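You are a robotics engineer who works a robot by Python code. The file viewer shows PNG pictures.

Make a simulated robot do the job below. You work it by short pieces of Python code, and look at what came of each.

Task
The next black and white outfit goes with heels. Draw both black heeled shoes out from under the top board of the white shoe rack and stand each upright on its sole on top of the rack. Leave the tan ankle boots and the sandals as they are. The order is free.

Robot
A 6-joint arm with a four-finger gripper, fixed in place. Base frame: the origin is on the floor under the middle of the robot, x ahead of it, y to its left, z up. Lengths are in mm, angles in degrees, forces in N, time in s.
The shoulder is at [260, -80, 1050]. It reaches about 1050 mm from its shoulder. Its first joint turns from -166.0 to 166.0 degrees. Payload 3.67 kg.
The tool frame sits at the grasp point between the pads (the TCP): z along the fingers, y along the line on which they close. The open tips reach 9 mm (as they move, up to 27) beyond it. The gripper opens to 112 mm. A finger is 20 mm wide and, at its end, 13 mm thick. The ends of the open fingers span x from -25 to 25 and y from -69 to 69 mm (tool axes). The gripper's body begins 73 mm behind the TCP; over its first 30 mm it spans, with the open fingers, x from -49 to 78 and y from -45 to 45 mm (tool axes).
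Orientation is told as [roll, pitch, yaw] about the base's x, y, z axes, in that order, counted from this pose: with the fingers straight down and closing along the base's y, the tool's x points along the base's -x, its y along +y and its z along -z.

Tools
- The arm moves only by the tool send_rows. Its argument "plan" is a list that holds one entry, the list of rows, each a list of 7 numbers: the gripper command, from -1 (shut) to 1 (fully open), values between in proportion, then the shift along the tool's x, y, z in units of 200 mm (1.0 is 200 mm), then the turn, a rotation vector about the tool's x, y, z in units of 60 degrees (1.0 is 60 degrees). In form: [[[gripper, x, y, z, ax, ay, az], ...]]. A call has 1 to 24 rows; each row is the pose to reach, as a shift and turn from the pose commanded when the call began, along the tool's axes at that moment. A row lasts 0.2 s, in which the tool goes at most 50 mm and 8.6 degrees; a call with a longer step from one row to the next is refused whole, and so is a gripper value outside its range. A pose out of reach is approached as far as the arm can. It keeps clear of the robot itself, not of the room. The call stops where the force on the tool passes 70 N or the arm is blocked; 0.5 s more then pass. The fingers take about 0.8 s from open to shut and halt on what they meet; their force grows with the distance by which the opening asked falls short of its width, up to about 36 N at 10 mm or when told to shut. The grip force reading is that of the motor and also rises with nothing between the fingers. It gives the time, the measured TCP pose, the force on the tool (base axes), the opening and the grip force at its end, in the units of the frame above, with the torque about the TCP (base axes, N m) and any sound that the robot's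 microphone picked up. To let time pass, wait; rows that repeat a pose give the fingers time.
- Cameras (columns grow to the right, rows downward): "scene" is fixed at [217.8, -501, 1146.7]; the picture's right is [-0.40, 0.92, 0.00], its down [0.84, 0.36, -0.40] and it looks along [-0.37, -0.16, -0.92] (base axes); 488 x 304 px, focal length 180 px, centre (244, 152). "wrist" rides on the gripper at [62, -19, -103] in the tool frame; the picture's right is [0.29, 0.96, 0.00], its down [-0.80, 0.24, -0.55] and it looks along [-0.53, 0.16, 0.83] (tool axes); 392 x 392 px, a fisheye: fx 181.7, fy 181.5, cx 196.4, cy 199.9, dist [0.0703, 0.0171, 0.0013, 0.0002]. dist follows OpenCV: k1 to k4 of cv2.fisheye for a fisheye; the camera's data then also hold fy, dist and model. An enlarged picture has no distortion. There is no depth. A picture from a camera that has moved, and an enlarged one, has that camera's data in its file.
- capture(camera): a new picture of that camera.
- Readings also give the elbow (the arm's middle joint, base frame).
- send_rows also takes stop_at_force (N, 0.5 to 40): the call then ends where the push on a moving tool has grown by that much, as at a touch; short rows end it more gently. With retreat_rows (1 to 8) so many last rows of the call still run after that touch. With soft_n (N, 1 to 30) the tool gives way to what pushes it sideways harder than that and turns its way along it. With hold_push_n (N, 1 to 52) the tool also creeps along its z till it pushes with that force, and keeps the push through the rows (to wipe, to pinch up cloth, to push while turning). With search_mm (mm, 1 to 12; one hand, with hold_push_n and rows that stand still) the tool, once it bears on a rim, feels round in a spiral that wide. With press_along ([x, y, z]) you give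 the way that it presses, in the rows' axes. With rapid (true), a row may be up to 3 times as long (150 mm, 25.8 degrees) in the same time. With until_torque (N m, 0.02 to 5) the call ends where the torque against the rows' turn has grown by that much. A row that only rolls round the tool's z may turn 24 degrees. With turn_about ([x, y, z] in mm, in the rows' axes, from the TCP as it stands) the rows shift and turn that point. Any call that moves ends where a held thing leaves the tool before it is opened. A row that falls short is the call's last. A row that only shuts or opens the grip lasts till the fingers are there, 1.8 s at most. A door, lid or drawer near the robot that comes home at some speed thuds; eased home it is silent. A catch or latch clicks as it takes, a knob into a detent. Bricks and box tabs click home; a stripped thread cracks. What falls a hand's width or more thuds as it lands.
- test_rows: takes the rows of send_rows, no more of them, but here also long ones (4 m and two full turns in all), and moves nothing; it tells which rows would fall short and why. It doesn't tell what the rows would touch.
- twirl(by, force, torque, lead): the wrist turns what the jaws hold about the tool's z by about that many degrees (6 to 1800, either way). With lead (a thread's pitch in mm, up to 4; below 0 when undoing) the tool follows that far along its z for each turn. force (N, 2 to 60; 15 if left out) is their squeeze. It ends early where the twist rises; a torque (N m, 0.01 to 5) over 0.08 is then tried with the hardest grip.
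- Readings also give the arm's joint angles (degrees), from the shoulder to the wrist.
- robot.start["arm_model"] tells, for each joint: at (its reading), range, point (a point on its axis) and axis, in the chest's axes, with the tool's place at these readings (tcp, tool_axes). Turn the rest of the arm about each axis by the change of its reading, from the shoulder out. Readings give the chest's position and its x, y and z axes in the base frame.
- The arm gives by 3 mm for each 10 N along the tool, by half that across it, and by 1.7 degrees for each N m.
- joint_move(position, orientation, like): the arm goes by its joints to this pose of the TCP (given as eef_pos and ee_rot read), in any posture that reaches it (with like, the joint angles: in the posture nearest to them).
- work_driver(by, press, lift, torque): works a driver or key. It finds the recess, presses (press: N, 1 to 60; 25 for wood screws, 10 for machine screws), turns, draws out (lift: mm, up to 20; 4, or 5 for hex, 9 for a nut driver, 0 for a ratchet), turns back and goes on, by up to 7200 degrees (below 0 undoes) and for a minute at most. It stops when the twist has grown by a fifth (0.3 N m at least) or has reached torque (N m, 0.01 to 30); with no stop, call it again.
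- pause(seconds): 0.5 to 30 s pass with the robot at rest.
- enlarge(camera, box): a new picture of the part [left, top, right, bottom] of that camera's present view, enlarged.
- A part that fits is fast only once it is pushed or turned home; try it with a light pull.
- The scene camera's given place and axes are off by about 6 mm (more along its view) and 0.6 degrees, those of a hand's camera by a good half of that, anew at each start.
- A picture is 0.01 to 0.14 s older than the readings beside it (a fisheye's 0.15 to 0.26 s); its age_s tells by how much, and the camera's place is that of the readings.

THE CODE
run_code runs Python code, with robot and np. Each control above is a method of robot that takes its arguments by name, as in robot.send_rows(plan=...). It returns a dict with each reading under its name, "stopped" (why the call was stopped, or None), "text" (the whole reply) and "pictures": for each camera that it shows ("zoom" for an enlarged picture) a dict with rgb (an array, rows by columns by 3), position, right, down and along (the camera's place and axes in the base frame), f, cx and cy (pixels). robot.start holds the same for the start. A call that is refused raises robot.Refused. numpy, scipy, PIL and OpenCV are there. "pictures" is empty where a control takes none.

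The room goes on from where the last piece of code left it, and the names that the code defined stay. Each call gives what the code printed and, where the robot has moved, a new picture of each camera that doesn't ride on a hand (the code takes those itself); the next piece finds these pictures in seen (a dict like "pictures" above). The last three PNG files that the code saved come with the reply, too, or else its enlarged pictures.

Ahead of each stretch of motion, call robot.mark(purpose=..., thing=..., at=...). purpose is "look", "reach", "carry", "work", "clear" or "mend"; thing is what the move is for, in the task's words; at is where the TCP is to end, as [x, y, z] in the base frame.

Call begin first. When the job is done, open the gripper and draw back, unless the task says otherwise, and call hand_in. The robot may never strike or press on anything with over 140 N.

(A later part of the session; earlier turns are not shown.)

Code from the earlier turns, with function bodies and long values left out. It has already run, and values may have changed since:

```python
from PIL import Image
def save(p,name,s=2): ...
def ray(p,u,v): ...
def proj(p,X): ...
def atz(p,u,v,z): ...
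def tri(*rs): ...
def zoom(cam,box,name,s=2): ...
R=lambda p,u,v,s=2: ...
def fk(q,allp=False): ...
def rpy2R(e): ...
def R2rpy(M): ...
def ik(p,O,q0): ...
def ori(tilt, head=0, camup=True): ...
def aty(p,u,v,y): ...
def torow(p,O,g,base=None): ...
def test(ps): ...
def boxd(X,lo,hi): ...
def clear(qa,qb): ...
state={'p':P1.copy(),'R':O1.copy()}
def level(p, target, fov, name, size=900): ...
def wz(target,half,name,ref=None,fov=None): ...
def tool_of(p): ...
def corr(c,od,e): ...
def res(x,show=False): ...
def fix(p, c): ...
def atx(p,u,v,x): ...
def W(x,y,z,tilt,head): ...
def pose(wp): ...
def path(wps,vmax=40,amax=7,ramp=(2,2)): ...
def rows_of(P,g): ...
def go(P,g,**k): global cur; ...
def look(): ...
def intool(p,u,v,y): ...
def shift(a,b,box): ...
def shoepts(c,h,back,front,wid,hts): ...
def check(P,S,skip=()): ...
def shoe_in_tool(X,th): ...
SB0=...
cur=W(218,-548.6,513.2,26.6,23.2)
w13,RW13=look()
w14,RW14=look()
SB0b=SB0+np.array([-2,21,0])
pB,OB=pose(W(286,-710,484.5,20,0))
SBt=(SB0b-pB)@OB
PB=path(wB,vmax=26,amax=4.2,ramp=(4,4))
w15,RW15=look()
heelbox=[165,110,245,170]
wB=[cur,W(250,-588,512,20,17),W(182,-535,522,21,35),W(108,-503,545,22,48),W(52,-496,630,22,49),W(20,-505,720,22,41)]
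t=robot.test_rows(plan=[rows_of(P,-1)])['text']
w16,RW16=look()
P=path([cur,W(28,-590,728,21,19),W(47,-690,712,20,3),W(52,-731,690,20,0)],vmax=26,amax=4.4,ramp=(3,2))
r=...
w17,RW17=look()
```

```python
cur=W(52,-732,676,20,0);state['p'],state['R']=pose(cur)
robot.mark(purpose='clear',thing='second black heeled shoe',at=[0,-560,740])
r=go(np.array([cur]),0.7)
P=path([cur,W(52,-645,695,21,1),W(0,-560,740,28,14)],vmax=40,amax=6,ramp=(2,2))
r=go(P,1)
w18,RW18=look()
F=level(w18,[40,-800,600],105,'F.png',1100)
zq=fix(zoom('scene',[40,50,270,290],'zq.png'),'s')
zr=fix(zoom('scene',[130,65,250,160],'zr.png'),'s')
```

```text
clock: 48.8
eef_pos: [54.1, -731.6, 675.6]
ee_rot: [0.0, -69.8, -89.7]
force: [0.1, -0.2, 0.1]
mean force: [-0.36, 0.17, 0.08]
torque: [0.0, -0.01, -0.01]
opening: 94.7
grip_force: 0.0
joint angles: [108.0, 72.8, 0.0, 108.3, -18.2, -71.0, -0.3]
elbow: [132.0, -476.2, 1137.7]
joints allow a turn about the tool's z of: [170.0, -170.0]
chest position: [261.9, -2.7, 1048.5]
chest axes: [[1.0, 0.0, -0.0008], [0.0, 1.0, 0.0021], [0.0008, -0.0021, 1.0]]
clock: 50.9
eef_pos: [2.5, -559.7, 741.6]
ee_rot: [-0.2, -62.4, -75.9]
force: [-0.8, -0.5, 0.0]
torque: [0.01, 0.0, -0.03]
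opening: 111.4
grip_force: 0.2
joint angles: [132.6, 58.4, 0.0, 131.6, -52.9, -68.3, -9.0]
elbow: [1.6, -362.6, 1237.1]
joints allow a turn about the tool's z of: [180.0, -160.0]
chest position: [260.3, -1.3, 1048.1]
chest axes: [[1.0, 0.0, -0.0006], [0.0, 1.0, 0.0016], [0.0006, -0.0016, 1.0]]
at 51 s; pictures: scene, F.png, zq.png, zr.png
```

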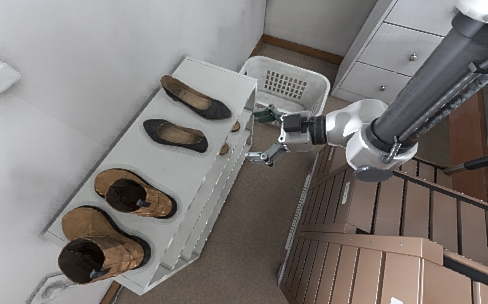

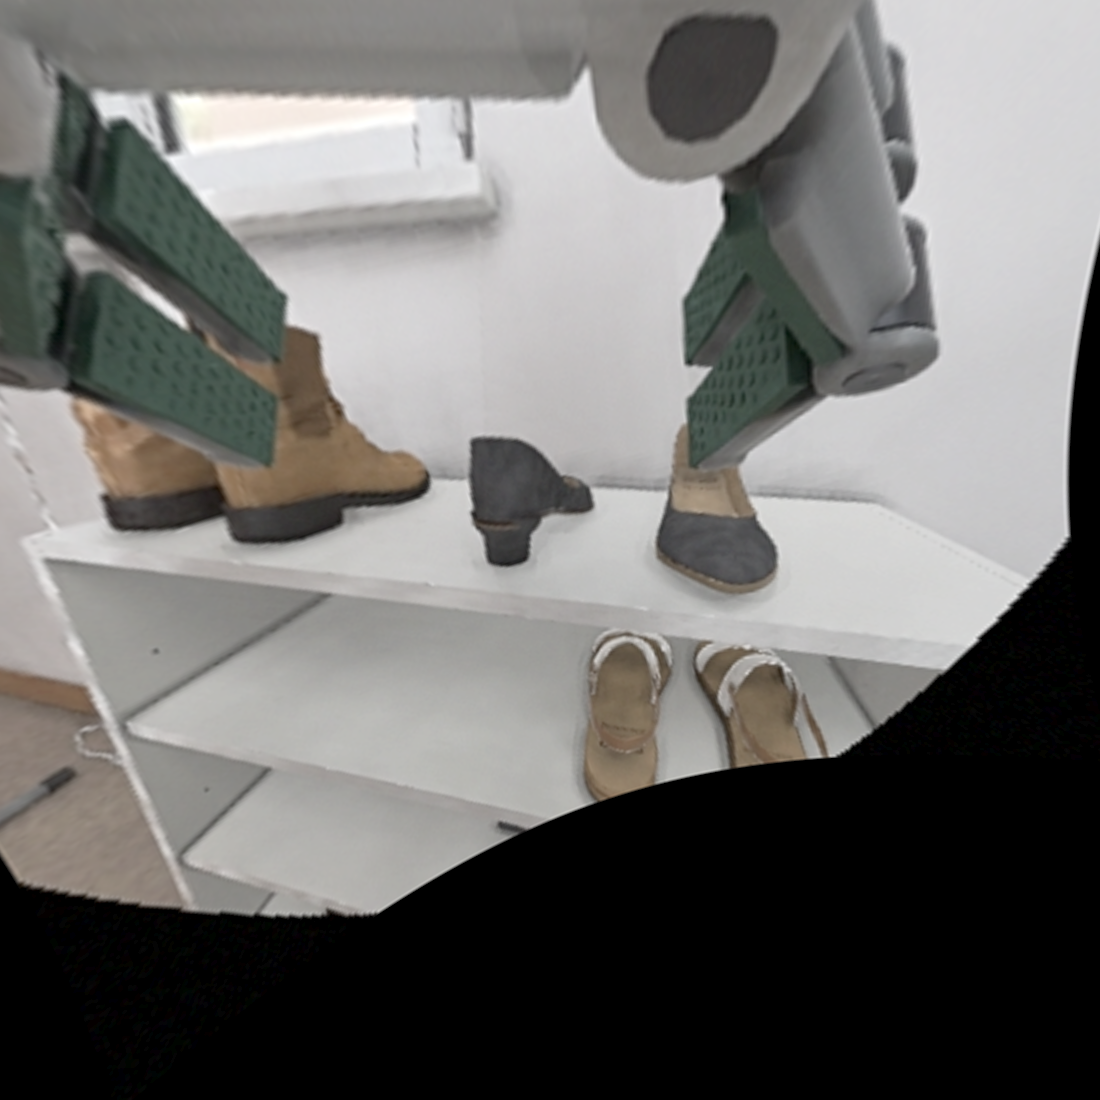

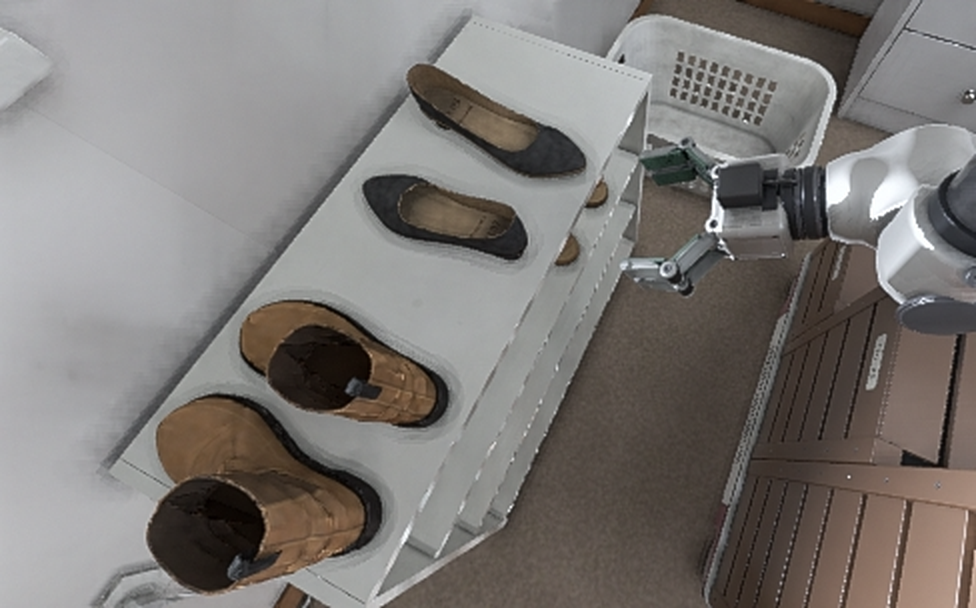

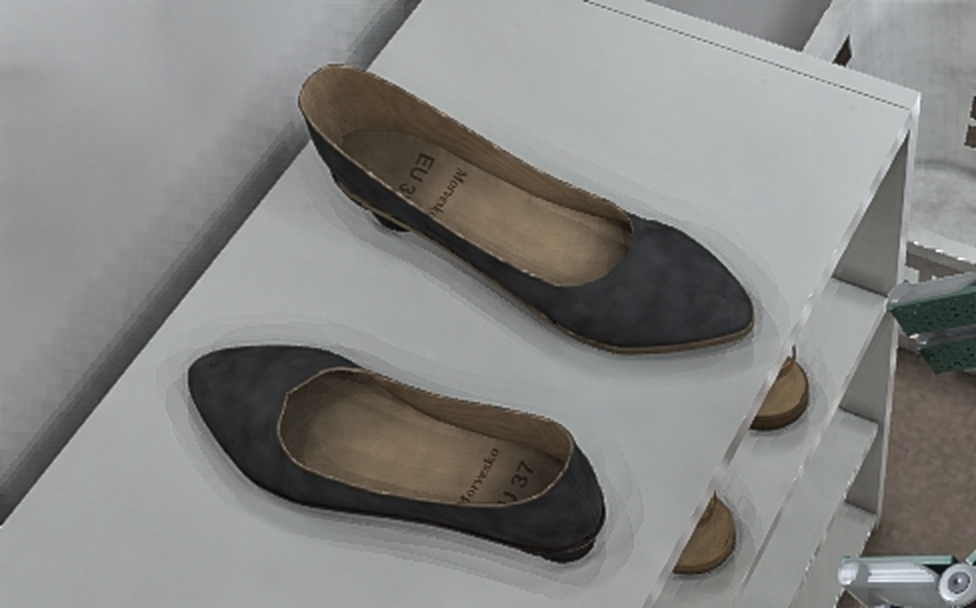

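Request:
hand_in()

```text
Handed in.
```

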